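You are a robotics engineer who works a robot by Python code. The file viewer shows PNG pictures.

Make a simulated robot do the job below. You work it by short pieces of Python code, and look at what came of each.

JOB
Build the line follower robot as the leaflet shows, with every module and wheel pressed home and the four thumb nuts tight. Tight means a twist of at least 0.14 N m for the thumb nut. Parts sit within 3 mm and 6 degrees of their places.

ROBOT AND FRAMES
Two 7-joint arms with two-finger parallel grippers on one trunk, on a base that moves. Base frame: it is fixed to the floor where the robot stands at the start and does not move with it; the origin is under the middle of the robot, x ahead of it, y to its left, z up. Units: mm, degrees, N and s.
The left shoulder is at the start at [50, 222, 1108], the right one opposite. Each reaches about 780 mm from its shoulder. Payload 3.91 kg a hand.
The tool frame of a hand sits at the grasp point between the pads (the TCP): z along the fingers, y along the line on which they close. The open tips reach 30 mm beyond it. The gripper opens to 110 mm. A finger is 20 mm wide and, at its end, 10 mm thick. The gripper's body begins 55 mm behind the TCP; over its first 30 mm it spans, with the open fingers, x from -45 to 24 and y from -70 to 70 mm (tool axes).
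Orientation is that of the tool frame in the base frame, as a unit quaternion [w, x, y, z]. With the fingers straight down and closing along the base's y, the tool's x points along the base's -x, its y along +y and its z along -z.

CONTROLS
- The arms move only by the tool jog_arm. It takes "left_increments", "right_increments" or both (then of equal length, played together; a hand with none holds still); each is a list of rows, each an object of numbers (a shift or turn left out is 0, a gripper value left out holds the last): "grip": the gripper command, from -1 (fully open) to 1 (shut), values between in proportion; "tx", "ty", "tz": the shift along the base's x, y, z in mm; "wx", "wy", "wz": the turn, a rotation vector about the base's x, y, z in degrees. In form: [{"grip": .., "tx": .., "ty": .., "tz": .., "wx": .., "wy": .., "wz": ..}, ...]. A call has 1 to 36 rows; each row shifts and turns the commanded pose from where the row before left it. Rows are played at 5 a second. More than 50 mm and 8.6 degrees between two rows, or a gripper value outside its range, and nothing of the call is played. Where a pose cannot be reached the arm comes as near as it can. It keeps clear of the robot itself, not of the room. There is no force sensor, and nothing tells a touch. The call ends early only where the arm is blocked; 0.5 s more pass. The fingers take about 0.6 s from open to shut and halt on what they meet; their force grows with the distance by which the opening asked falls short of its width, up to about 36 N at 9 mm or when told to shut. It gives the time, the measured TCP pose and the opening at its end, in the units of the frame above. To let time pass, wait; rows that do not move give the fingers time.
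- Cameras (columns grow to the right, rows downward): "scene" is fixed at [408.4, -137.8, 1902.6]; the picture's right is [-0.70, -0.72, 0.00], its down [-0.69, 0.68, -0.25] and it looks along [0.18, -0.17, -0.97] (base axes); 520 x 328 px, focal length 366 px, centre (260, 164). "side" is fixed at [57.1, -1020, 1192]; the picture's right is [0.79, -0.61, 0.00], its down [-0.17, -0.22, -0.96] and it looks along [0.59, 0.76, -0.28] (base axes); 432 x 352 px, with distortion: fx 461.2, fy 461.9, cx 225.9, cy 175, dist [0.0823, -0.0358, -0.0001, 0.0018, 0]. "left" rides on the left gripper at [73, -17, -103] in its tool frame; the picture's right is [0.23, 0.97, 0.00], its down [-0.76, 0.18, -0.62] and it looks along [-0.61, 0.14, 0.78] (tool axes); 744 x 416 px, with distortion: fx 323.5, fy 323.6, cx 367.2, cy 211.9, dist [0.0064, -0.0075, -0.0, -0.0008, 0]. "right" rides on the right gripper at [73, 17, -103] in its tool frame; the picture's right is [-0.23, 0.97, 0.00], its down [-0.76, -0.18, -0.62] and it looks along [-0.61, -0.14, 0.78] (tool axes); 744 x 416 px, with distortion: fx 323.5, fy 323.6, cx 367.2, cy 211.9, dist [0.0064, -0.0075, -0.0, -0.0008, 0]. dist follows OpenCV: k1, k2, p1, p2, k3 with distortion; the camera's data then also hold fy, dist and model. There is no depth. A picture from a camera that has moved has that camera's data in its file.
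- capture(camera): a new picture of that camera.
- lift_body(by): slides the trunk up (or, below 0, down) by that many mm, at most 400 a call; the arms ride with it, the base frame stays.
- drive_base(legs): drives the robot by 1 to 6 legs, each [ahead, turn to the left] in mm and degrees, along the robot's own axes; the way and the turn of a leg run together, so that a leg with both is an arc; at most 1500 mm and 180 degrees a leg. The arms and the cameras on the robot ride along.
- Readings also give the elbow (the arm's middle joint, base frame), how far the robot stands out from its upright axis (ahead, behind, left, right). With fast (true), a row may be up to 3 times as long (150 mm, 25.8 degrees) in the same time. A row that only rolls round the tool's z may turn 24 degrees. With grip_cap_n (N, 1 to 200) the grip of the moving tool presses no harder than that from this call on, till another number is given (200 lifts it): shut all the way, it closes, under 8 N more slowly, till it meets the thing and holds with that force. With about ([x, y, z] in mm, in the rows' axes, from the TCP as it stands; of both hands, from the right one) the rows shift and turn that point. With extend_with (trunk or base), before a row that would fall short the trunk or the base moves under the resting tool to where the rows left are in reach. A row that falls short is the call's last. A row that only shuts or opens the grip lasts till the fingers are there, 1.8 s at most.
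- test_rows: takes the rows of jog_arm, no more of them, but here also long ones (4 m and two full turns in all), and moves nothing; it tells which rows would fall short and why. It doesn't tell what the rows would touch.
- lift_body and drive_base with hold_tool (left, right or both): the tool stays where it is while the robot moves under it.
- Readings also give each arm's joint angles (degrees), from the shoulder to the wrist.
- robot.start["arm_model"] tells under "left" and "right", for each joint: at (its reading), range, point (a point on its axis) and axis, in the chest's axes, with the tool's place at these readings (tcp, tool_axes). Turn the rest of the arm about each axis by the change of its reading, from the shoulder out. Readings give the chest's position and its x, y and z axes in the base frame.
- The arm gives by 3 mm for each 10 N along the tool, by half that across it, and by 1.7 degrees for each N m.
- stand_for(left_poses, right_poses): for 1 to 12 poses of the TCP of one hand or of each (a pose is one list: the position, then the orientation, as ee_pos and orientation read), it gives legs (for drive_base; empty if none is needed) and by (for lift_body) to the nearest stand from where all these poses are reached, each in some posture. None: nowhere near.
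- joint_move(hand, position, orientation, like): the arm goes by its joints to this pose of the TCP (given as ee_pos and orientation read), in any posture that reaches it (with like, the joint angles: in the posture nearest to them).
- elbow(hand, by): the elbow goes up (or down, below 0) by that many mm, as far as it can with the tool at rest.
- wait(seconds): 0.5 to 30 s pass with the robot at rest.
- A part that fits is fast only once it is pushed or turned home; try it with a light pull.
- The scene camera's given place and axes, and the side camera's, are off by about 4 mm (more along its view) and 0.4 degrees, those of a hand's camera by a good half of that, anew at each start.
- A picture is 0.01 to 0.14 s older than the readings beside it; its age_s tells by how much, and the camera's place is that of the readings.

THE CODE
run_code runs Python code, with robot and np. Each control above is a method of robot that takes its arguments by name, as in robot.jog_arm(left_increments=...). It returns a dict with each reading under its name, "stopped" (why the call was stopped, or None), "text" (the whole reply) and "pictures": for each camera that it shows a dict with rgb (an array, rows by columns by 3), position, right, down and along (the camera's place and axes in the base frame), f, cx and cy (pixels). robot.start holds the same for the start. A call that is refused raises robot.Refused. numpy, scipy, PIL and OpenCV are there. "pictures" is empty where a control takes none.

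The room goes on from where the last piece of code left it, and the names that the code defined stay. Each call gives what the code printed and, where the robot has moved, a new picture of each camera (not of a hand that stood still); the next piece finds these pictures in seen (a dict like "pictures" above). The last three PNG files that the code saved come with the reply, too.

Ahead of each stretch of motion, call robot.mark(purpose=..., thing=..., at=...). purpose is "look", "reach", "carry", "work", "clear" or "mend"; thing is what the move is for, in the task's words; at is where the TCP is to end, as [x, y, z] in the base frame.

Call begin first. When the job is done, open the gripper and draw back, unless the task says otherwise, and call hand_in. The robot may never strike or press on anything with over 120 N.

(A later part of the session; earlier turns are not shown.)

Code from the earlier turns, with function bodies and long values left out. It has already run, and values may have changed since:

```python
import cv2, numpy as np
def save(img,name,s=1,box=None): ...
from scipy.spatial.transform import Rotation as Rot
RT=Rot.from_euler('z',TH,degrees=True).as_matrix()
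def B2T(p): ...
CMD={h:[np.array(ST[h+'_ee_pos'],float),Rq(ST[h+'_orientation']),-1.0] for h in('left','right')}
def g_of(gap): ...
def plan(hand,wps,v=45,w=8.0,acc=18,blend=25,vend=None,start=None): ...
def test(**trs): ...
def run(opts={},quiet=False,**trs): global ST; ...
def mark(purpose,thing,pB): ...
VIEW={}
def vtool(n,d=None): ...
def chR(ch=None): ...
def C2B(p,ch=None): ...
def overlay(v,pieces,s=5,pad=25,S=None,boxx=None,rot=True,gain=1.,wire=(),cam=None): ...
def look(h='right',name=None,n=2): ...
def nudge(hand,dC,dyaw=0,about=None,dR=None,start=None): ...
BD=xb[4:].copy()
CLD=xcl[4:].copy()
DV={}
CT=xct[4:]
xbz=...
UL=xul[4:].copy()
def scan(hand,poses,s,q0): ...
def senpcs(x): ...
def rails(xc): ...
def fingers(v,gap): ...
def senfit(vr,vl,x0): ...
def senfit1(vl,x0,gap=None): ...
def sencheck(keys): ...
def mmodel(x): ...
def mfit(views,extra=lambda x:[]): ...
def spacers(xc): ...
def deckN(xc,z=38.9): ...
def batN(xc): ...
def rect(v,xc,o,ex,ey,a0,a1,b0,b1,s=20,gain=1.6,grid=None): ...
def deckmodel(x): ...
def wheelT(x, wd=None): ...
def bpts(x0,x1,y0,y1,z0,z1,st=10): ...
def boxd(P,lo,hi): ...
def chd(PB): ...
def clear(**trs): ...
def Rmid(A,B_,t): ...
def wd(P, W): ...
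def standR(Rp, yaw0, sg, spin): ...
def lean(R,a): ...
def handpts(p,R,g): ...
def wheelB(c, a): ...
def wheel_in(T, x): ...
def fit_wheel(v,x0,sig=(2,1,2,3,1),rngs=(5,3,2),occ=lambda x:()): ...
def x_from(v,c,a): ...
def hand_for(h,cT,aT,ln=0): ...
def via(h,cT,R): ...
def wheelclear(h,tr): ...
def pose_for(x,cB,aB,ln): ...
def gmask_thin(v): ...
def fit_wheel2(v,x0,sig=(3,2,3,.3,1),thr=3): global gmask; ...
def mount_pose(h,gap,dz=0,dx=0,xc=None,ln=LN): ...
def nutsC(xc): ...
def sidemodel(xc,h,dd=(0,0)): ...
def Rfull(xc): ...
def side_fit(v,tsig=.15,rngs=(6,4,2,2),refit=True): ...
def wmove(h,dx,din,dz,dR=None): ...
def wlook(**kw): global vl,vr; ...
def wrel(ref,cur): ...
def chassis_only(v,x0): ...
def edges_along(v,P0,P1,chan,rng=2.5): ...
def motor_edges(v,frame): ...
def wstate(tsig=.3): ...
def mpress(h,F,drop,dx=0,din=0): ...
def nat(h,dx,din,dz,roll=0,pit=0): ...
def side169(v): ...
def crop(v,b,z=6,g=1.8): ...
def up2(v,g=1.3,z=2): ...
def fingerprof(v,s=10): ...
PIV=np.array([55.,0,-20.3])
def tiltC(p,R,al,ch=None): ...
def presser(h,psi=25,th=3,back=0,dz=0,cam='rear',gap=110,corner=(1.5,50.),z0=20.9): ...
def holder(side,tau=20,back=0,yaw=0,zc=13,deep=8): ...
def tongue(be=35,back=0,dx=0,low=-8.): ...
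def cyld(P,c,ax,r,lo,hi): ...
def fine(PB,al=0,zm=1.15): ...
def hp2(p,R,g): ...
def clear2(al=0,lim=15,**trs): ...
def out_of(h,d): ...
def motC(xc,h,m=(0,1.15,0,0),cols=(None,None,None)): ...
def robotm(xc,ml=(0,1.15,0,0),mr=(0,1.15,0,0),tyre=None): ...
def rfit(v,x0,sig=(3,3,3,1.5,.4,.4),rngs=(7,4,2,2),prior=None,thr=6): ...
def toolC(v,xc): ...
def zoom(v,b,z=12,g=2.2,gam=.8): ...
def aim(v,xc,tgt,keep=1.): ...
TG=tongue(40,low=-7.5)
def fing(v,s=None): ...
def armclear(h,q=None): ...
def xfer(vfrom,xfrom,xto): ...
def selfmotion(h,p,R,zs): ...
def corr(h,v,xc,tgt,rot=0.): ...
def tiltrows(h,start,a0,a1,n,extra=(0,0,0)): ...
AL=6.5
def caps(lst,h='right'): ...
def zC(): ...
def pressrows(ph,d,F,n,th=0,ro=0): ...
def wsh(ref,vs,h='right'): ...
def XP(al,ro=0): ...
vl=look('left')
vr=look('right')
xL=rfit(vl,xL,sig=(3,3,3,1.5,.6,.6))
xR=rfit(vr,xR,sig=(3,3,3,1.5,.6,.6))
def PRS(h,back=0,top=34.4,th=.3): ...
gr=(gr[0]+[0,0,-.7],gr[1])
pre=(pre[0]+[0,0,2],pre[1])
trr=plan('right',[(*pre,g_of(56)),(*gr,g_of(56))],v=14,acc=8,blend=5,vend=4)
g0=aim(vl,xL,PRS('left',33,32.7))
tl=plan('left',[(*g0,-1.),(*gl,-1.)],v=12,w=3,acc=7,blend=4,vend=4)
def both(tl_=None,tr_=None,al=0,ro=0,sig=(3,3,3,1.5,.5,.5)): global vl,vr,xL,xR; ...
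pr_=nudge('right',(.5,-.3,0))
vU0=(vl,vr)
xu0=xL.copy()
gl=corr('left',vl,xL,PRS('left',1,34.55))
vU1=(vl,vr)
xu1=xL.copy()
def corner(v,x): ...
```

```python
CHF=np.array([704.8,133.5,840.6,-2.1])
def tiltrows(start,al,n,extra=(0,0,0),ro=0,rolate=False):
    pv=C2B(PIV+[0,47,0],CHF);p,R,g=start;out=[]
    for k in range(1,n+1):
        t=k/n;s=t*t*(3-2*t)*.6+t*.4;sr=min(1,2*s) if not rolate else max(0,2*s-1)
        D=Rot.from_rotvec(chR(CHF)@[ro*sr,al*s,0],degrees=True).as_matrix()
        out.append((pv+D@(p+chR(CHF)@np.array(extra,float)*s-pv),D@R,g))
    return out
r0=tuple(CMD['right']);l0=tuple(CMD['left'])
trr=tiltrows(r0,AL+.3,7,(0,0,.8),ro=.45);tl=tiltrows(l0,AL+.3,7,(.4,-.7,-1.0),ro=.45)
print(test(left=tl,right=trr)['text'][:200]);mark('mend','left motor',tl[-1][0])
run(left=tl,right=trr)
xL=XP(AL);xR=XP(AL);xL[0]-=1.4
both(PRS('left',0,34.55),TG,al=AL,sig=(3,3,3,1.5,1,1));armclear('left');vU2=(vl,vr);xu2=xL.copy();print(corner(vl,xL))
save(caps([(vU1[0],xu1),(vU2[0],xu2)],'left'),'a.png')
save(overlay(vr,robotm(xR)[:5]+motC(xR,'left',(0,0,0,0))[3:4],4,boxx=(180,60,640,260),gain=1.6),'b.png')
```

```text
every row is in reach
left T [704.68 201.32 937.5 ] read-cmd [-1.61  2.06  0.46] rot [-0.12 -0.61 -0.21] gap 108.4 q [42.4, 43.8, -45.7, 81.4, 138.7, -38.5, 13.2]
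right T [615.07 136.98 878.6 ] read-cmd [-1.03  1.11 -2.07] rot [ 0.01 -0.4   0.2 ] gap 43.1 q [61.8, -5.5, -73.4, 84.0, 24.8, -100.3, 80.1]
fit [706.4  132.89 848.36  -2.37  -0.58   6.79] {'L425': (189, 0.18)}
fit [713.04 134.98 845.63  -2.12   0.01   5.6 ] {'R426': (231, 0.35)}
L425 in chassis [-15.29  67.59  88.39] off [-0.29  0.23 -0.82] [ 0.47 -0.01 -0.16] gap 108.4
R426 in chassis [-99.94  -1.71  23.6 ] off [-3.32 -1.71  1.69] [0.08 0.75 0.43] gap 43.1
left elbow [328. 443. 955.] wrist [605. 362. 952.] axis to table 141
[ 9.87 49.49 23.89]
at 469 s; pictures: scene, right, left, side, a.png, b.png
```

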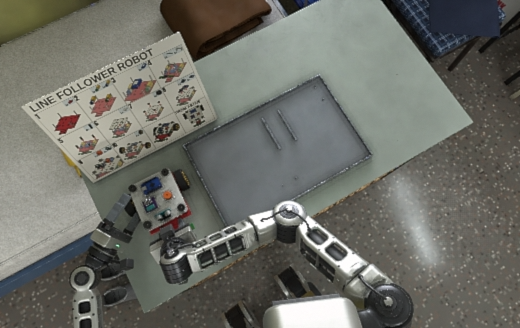

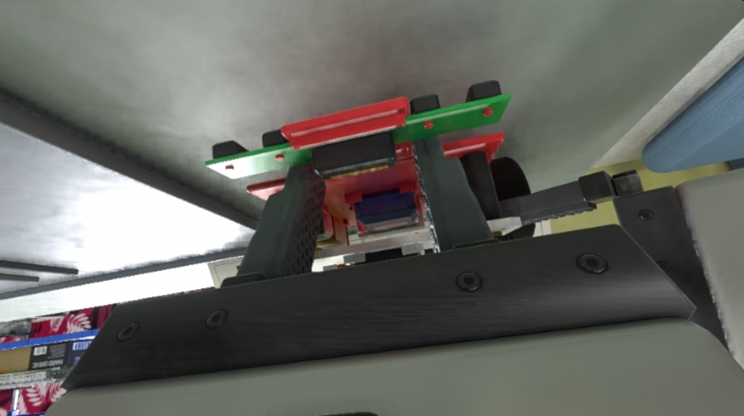

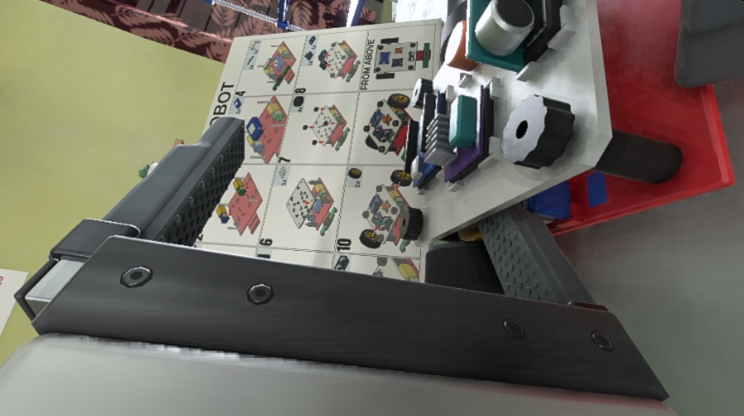

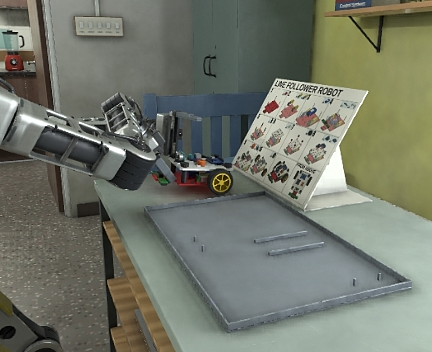

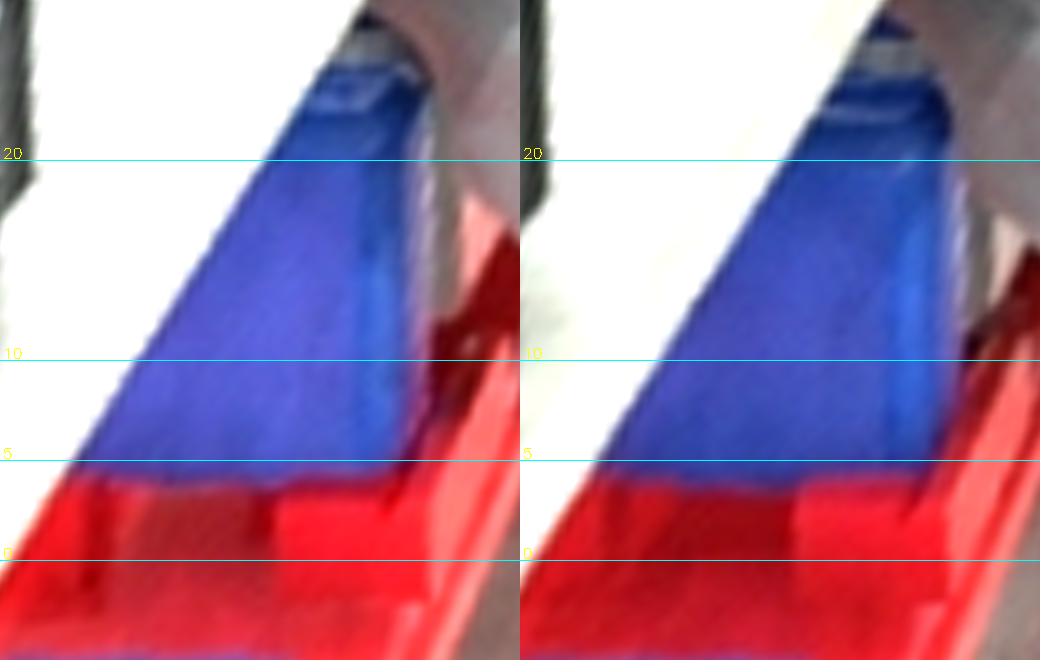

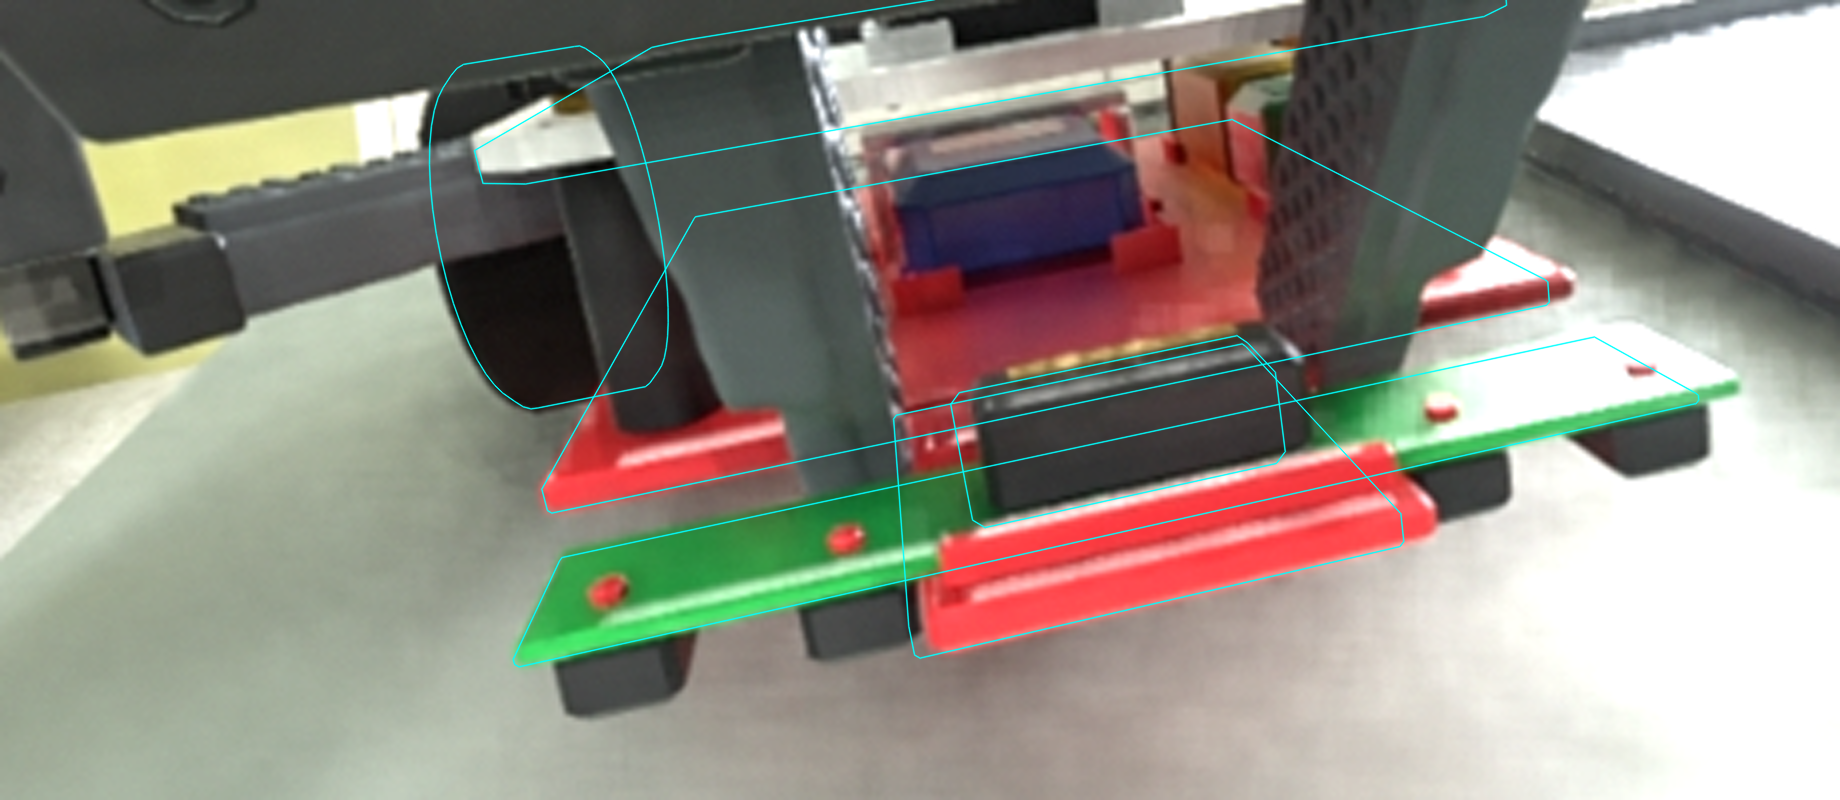

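```python
def from_hand(v,vref,xref):
    p,R=toolC(vref,xref);P,Rr=vtool(v);Rc=Rr@R.T;o=P-Rc@p
    yaw=Rot.from_matrix(RT.T@Rc).as_euler('ZYX',degrees=True)[0];rv=Rot.from_matrix(chR([0,0,0,yaw]).T@Rc).as_rotvec(degrees=True)
    return np.r_[B2T(o),yaw+rv[2],rv[0],rv[1]]
xh_ref=rfit(vU1[1],np.array([706.03,133.51,840.95,-1.88,-.14,-.04]));xR=rfit(vr,from_hand(vr,vU1[1],xh_ref),sig=(3,3,3,1.5,1,1),rngs=(3,2,2));print(toolC(vr,xR)[0]-TG[0]);xh2=xR.copy()
PRE={h:list(CMD[h]) for h in CMD}
trs=pressrows('left',9.8,33,7,th=2.0,ro=1.0)
assert trs['left'][-1][1][2,2]<CMD['left'][1][2,2] and -trs['left'][-1][1][2,0]<-CMD['left'][1][2,0]
print(test(**trs)['text'][:200]);mark('mend','left motor',trs['left'][-1][0]);run(**trs)
vl=look('left');vr=look('right');xL=rfit(vl,xL,sig=(3,3,3,1.5,1,1),prior=XP(AL));xR=rfit(vr,from_hand(vr,vU2[1],xh2),sig=(3,3,3,1.5,1,1),rngs=(3,2,2))
vU3=(vl,vr);xu3=xL.copy();print(corner(vl,xL),toolC(vr,xR)[0]-TG[0])
save(caps([(vU1[0],xu1),(vU2[0],xu2),(vU3[0],xu3)],'left'),'a.png')
save(np.hstack([zoom(v,(475,140,545,255),8,2.5)[::-1,::-1] for v in(vU1[1],vU2[1],vU3[1])]).copy(),'b.png')
```

```text
fit [706.04 133.51 840.95  -1.88  -0.14  -0.04] {'R424': (265, 0.46)}
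fit [712.99 134.97 845.63  -2.12   0.01   5.61] {'R426': (232, 0.34)}
[-3.28 -1.69  1.67]
every row is in reach
left T [705.92 200.51 936.4 ] read-cmd [-1.59  2.52  8.23] rot [-0.85 -0.84 -0.16] gap 107.8 q [43.7, 43.9, -47.0, 81.0, 137.8, -38.5, 15.6]
right T [614.93 134.77 878.8 ] read-cmd [-1.43 -1.09 -4.18] rot [-0.63 -0.24  0.38] gap 43.1 q [61.8, -5.4, -73.2, 83.9, 25.0, -100.2, 79.7]
fit [707.05 133.61 848.85  -2.14  -0.61   7.06] {'L427': (198, 0.17)}
fit [713.13 133.34 846.25  -2.05  -0.14   5.63] {'R428': (222, 0.32)}
[ 9.44 48.72 22.6 ] [-3.53 -1.88  1.82]
at 471 s; pictures: scene, side, a.png, b.png
```

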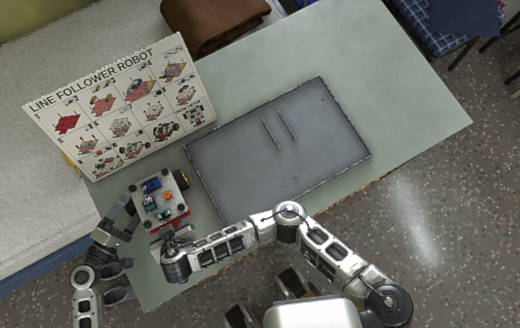

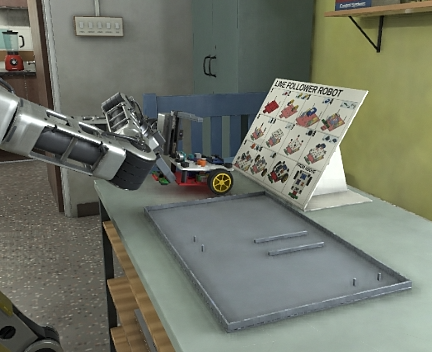

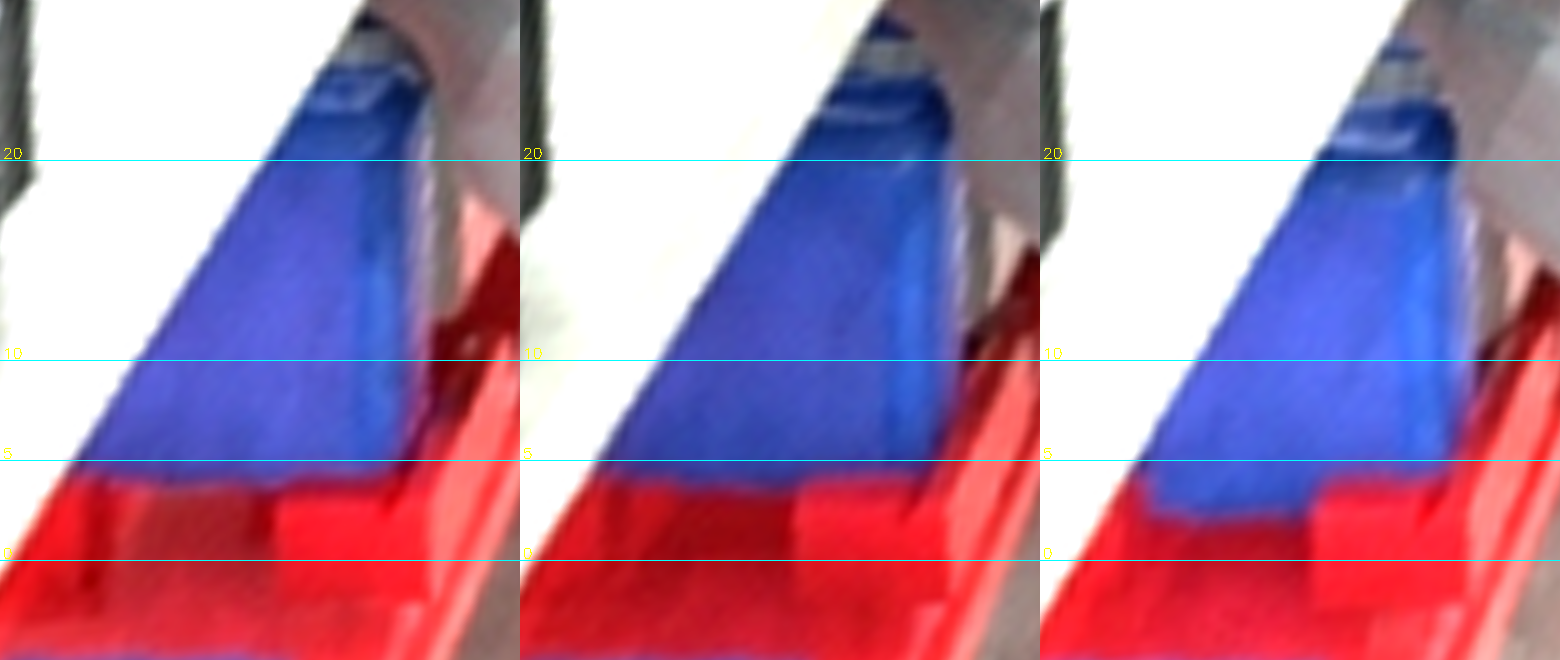

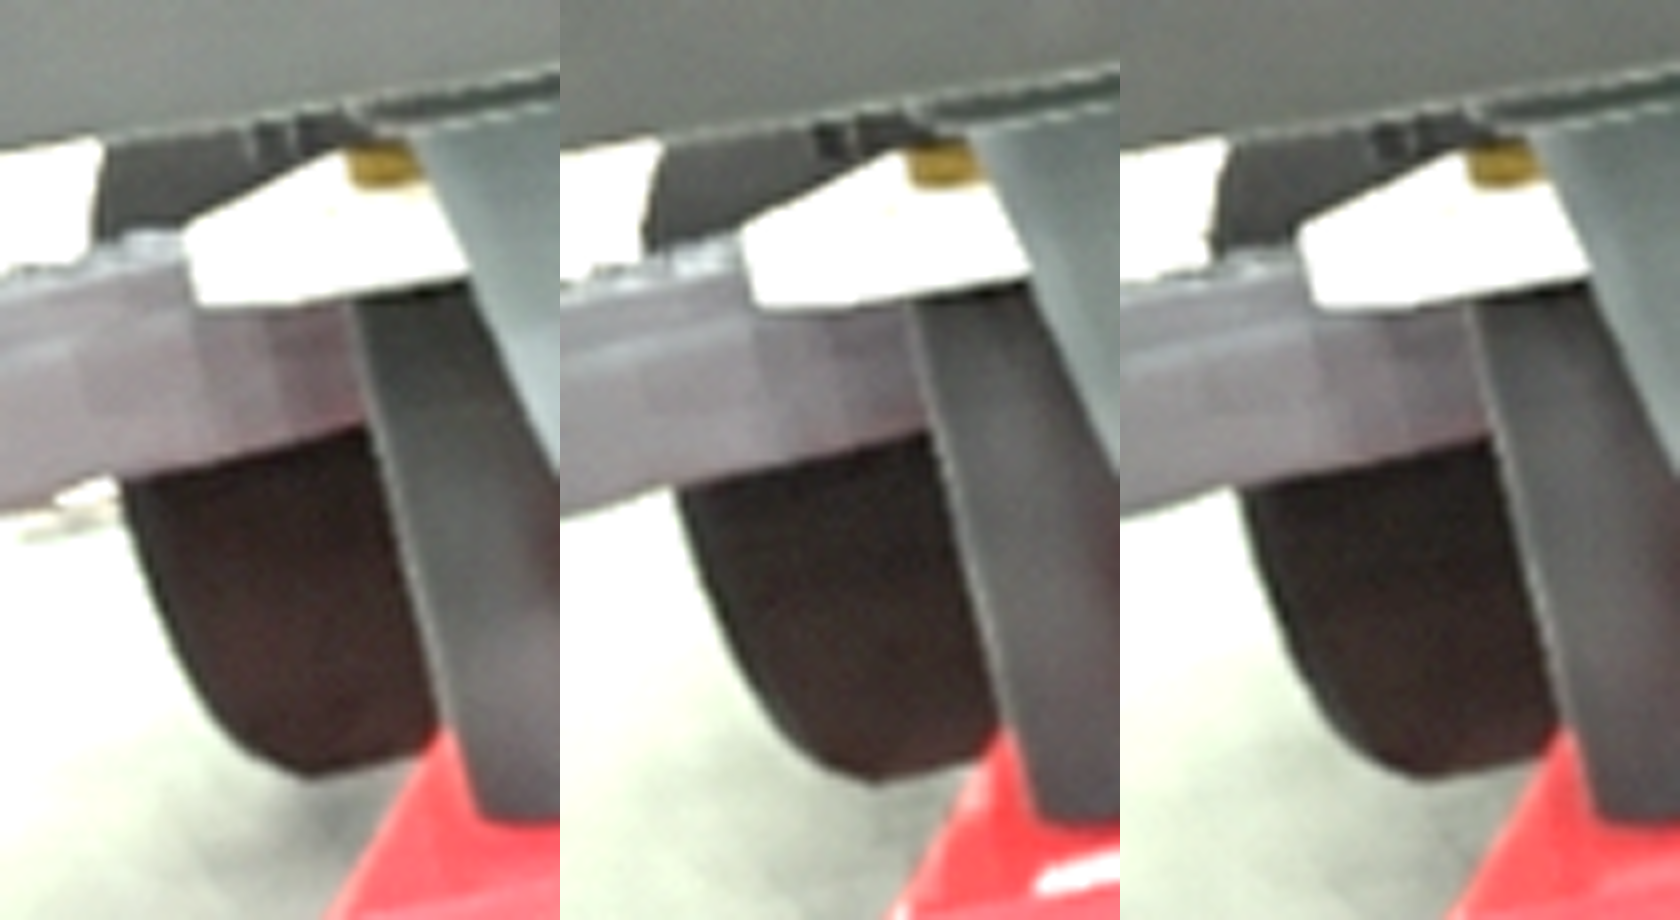

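```python
n=5;back={}
for h in CMD:
    A=CMD[h];back[h]=[(A[0]+(PRE[h][0]-A[0])*k/n,Rmid(A[1],PRE[h][1],k/n),A[2]) for k in range(1,n+1)]
Z=zC();p,R,g=PRE['left'];u1=p+.6*Z[:,2]-.5*R[:,2];u2=u1-42*R[:,2]
back['left']+=[(u1,R,-1.)]+plan('left',[(u2,R,-1.)],v=12,acc=5,start=(u1,R,-1.))
print(test(**back)['text'][:200]);mark('clear','left motor',u2);run(**back)
vl=look('left');vr=look('right');xL=rfit(vl,xL,sig=(3,3,3,1.5,1,1),prior=XP(AL));vU4=(vl,vr);xu4=xL.copy()
save(caps([('L417',rfit('L417',np.array([703.87,133.85,840.87,-2.23,-.51,.32]))),(vU3[0],xu3),(vU4[0],xu4)],'left'),'a.png')
save(np.hstack([zoom(v,(475,140,545,255),8,2.5)[::-1,::-1] for v in(vU2[1],vU3[1],vU4[1])]).copy(),'b.png')
save(overlay(vl,robotm(xL)[:3]+motC(xL,'left',(0,0,0,0))[:4],6,boxx=(384,50,664,290),gain=1.8,rot=False),'c.png')
```

```text
every row is in reach
left T [681.75 237.49 939.3 ] read-cmd [-1.87  2.47 -1.61] rot [-0.09 -0.25 -0.05] gap 110.0 q [37.6, 49.4, -40.9, 84.7, 141.0, -41.5, 12.5]
right T [614.42 136.7  879.3 ] read-cmd [-1.68  0.83 -1.37] rot [-0.01 -0.26  0.21] gap 43.1 q [61.7, -5.5, -73.3, 84.2, 24.8, -100.4, 79.9]
fit [705.6  133.06 847.91  -2.34  -0.52   6.69] {'L429': (192, 0.19)}
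fit [703.86 133.84 840.87  -2.23  -0.51   0.33] {'L417': (223, 0.28)}
at 474 s; pictures: scene, left, side, a.png, b.png, c.png
```

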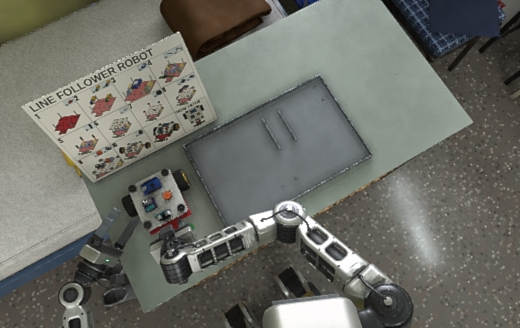

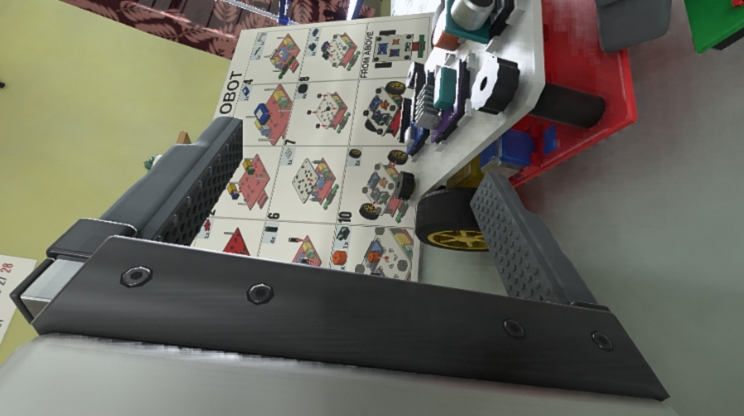

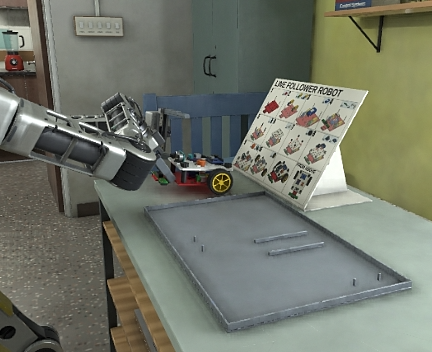

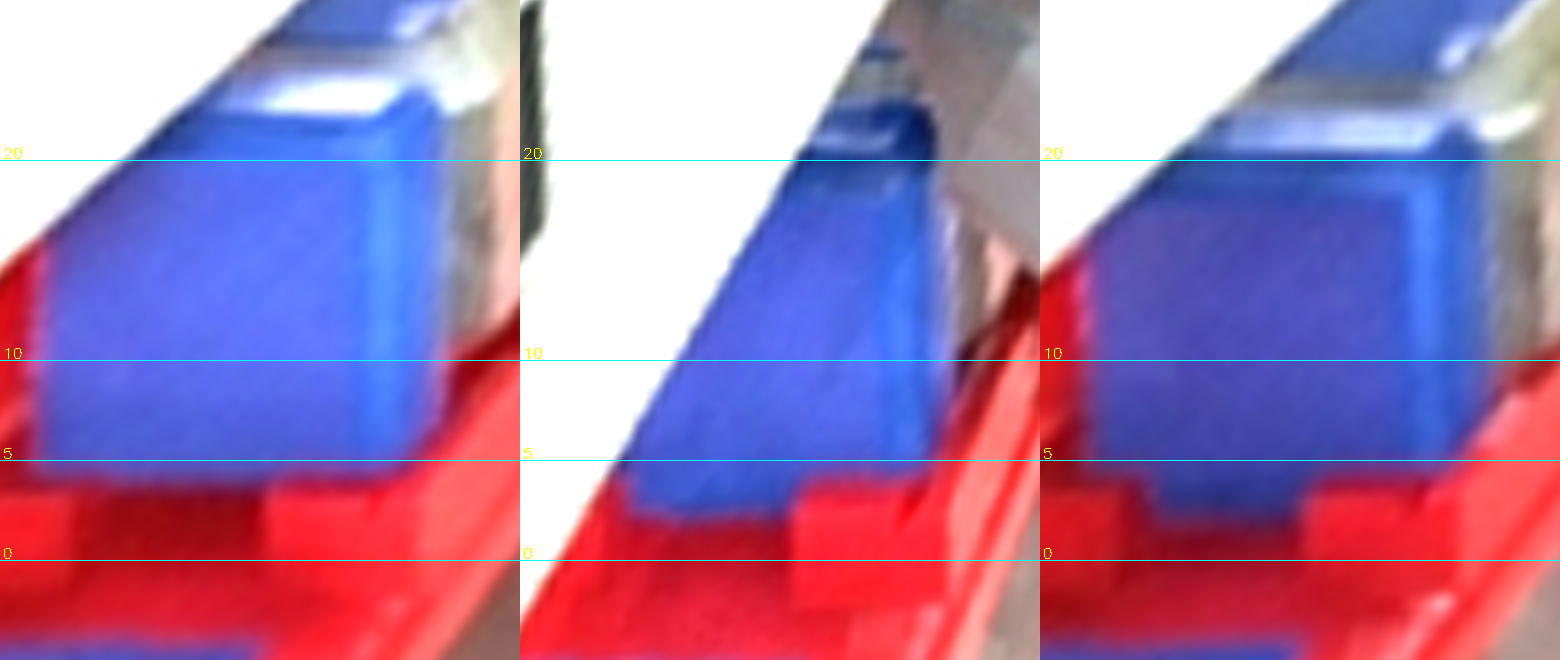

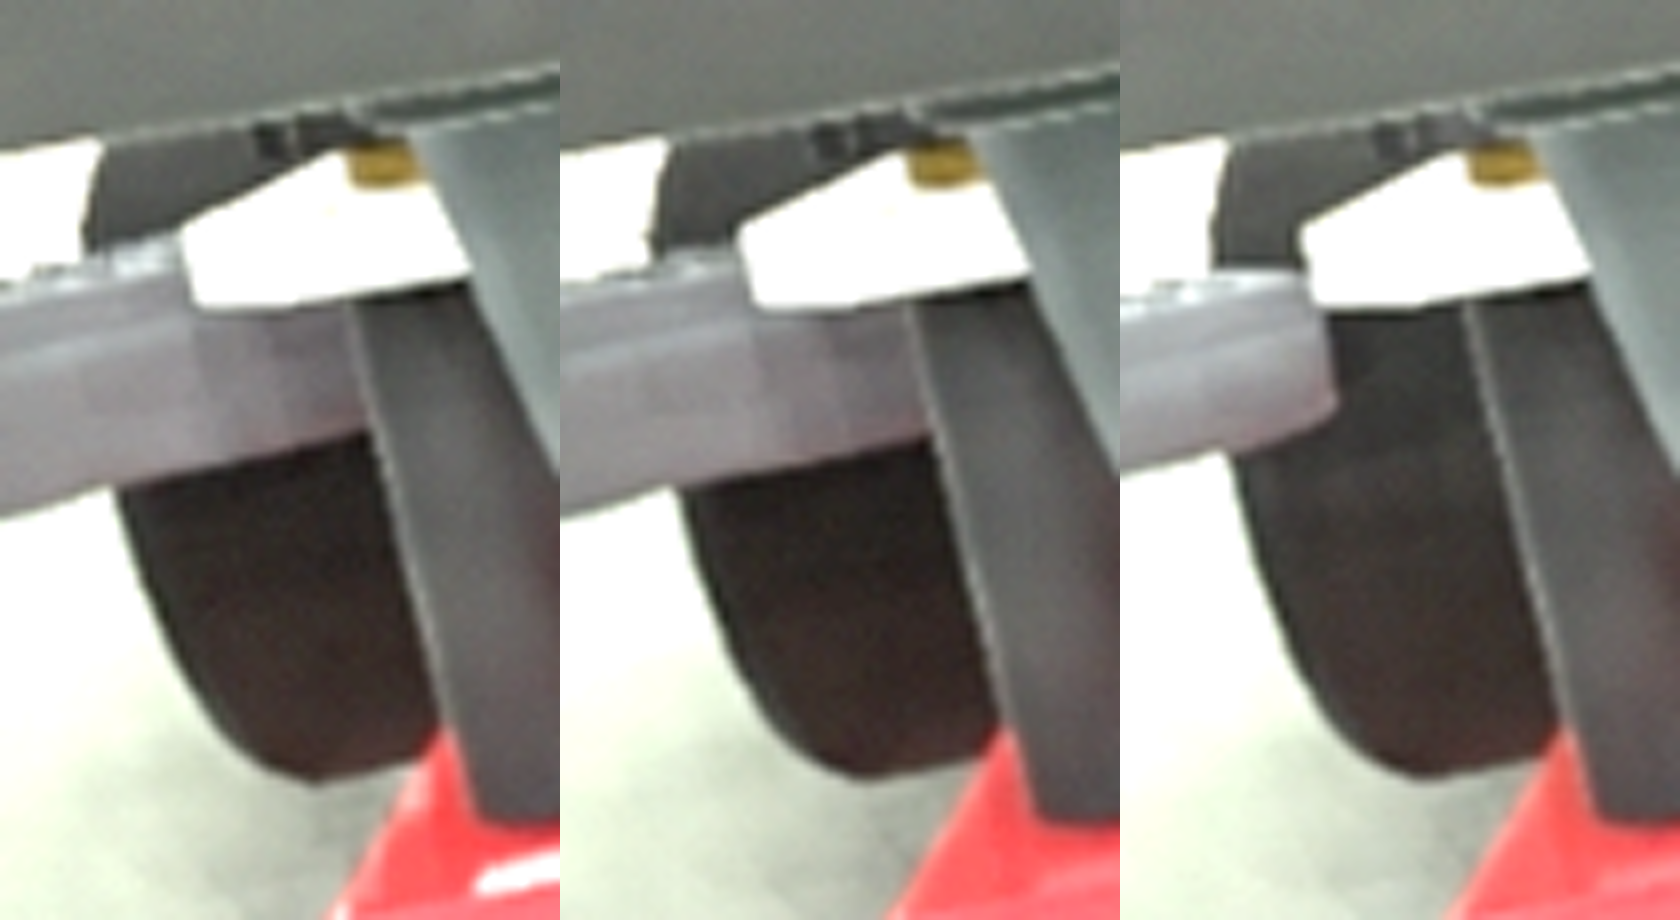

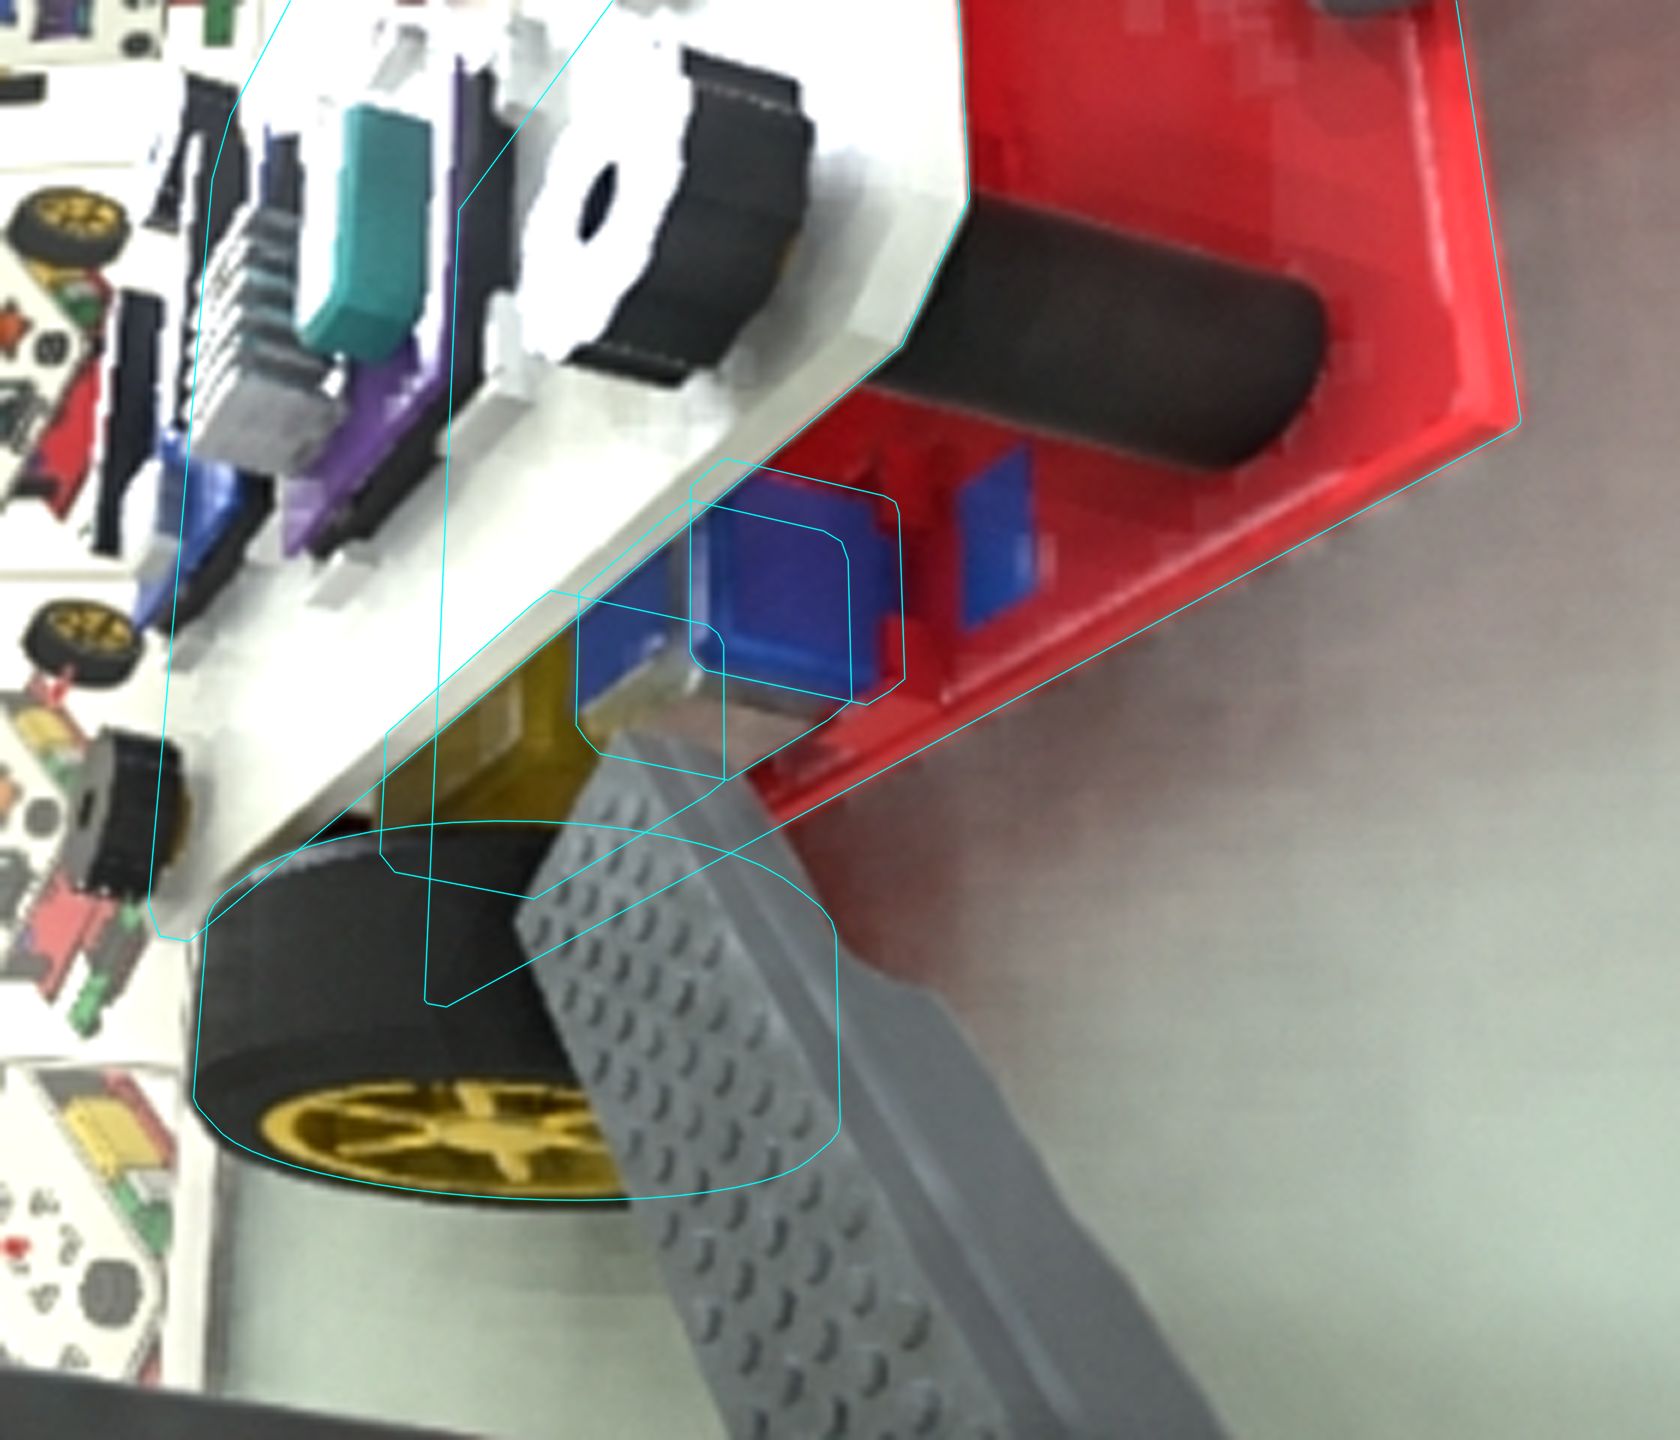

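```python
print(DV,CT,xbz,UL,CLD,BD)
save(np.hstack([np.rot90(zoom('L423',(400,0,580,230),6,1.1,1.),-1)]).copy(),'a.png')
save(np.hstack([np.rot90(zoom('R404',(130,0,340,230),6,1.1,1.),1)]).copy(),'b.png')
save(zoom('L397',(280,130,440,270),10,1.5,.9)[::-1,::-1].copy(),'c.png')
```

```text
{'R208': array([705.72, 133.25, 879.66,  -0.69,   0.05,  -0.08]), 'R212': array([706.36, 132.94, 879.4 ,  -1.11,  -0.1 ,  -0.14]), 'R220': array([706.02, 133.82, 880.27,  -1.17,  -0.05,  -0.08]), 'R236': array([706.42, 132.19, 879.99,  -2.94,  -0.07,   0.05]), 'R238': array([706.53, 131.92, 879.59,  -2.23,   0.05,  -0.06]), 'R247': array([707.12, 131.53, 880.04,  -1.99,  -0.  ,   0.  ]), 'R257': array([706.02, 133.7 , 880.4 ,  -1.72,  -0.44,  -0.2 ]), 'R261': array([706.69, 134.4 , 879.87,  -1.48,  -0.07,  -0.1 ]), 'R264': array([706.83, 134.09, 880.21,  -1.49,  -0.08,  -0.11]), 'R265': array([707.22, 132.7 , 879.1 ,  -1.45,   0.04,  -0.04]), 'R275': array([704.74, 132.32, 879.3 ,  -2.38,  -0.02,  -0.05]), 'R279': array([706.44, 131.82, 879.7 ,  -2.2 ,  -0.07,   0.03]), 'R287': array([706.36, 131.78, 879.67,  -1.68,  -0.04,   0.06]), 'R290': array([705.74, 131.74, 879.6 ,  -2.36,  -0.04,  -0.04]), 'R272': array([706.96, 131.67, 879.65,  -1.95,   0.07,  -0.03]), 'R243': array([705.75, 132.43, 880.04,  -1.89,  -0.5 ,   0.07]), 'R196': array([ 740.2 , -278.36,  835.14,   -0.47,    0.03,   -0.07]), 'R203': array([706.29, 134.88, 879.17,  -0.8 ,  -0.03,  -0.13])} [26.01 17.08  6.59 -4.12  8.35 15.26 24.33  3.02 14.65] [550.89 -62.82 823.5   10.69  13.     1.84] [ 2.6   5.7  22.5  27.   13.   17.15  8.   -7.75  6.9   1.01] [22.49  7.94 22.25  2.97] [34.28 18.79 19.36  4.62 15.26 11.25]
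at 474 s; pictures: a.png, b.png, c.png
```

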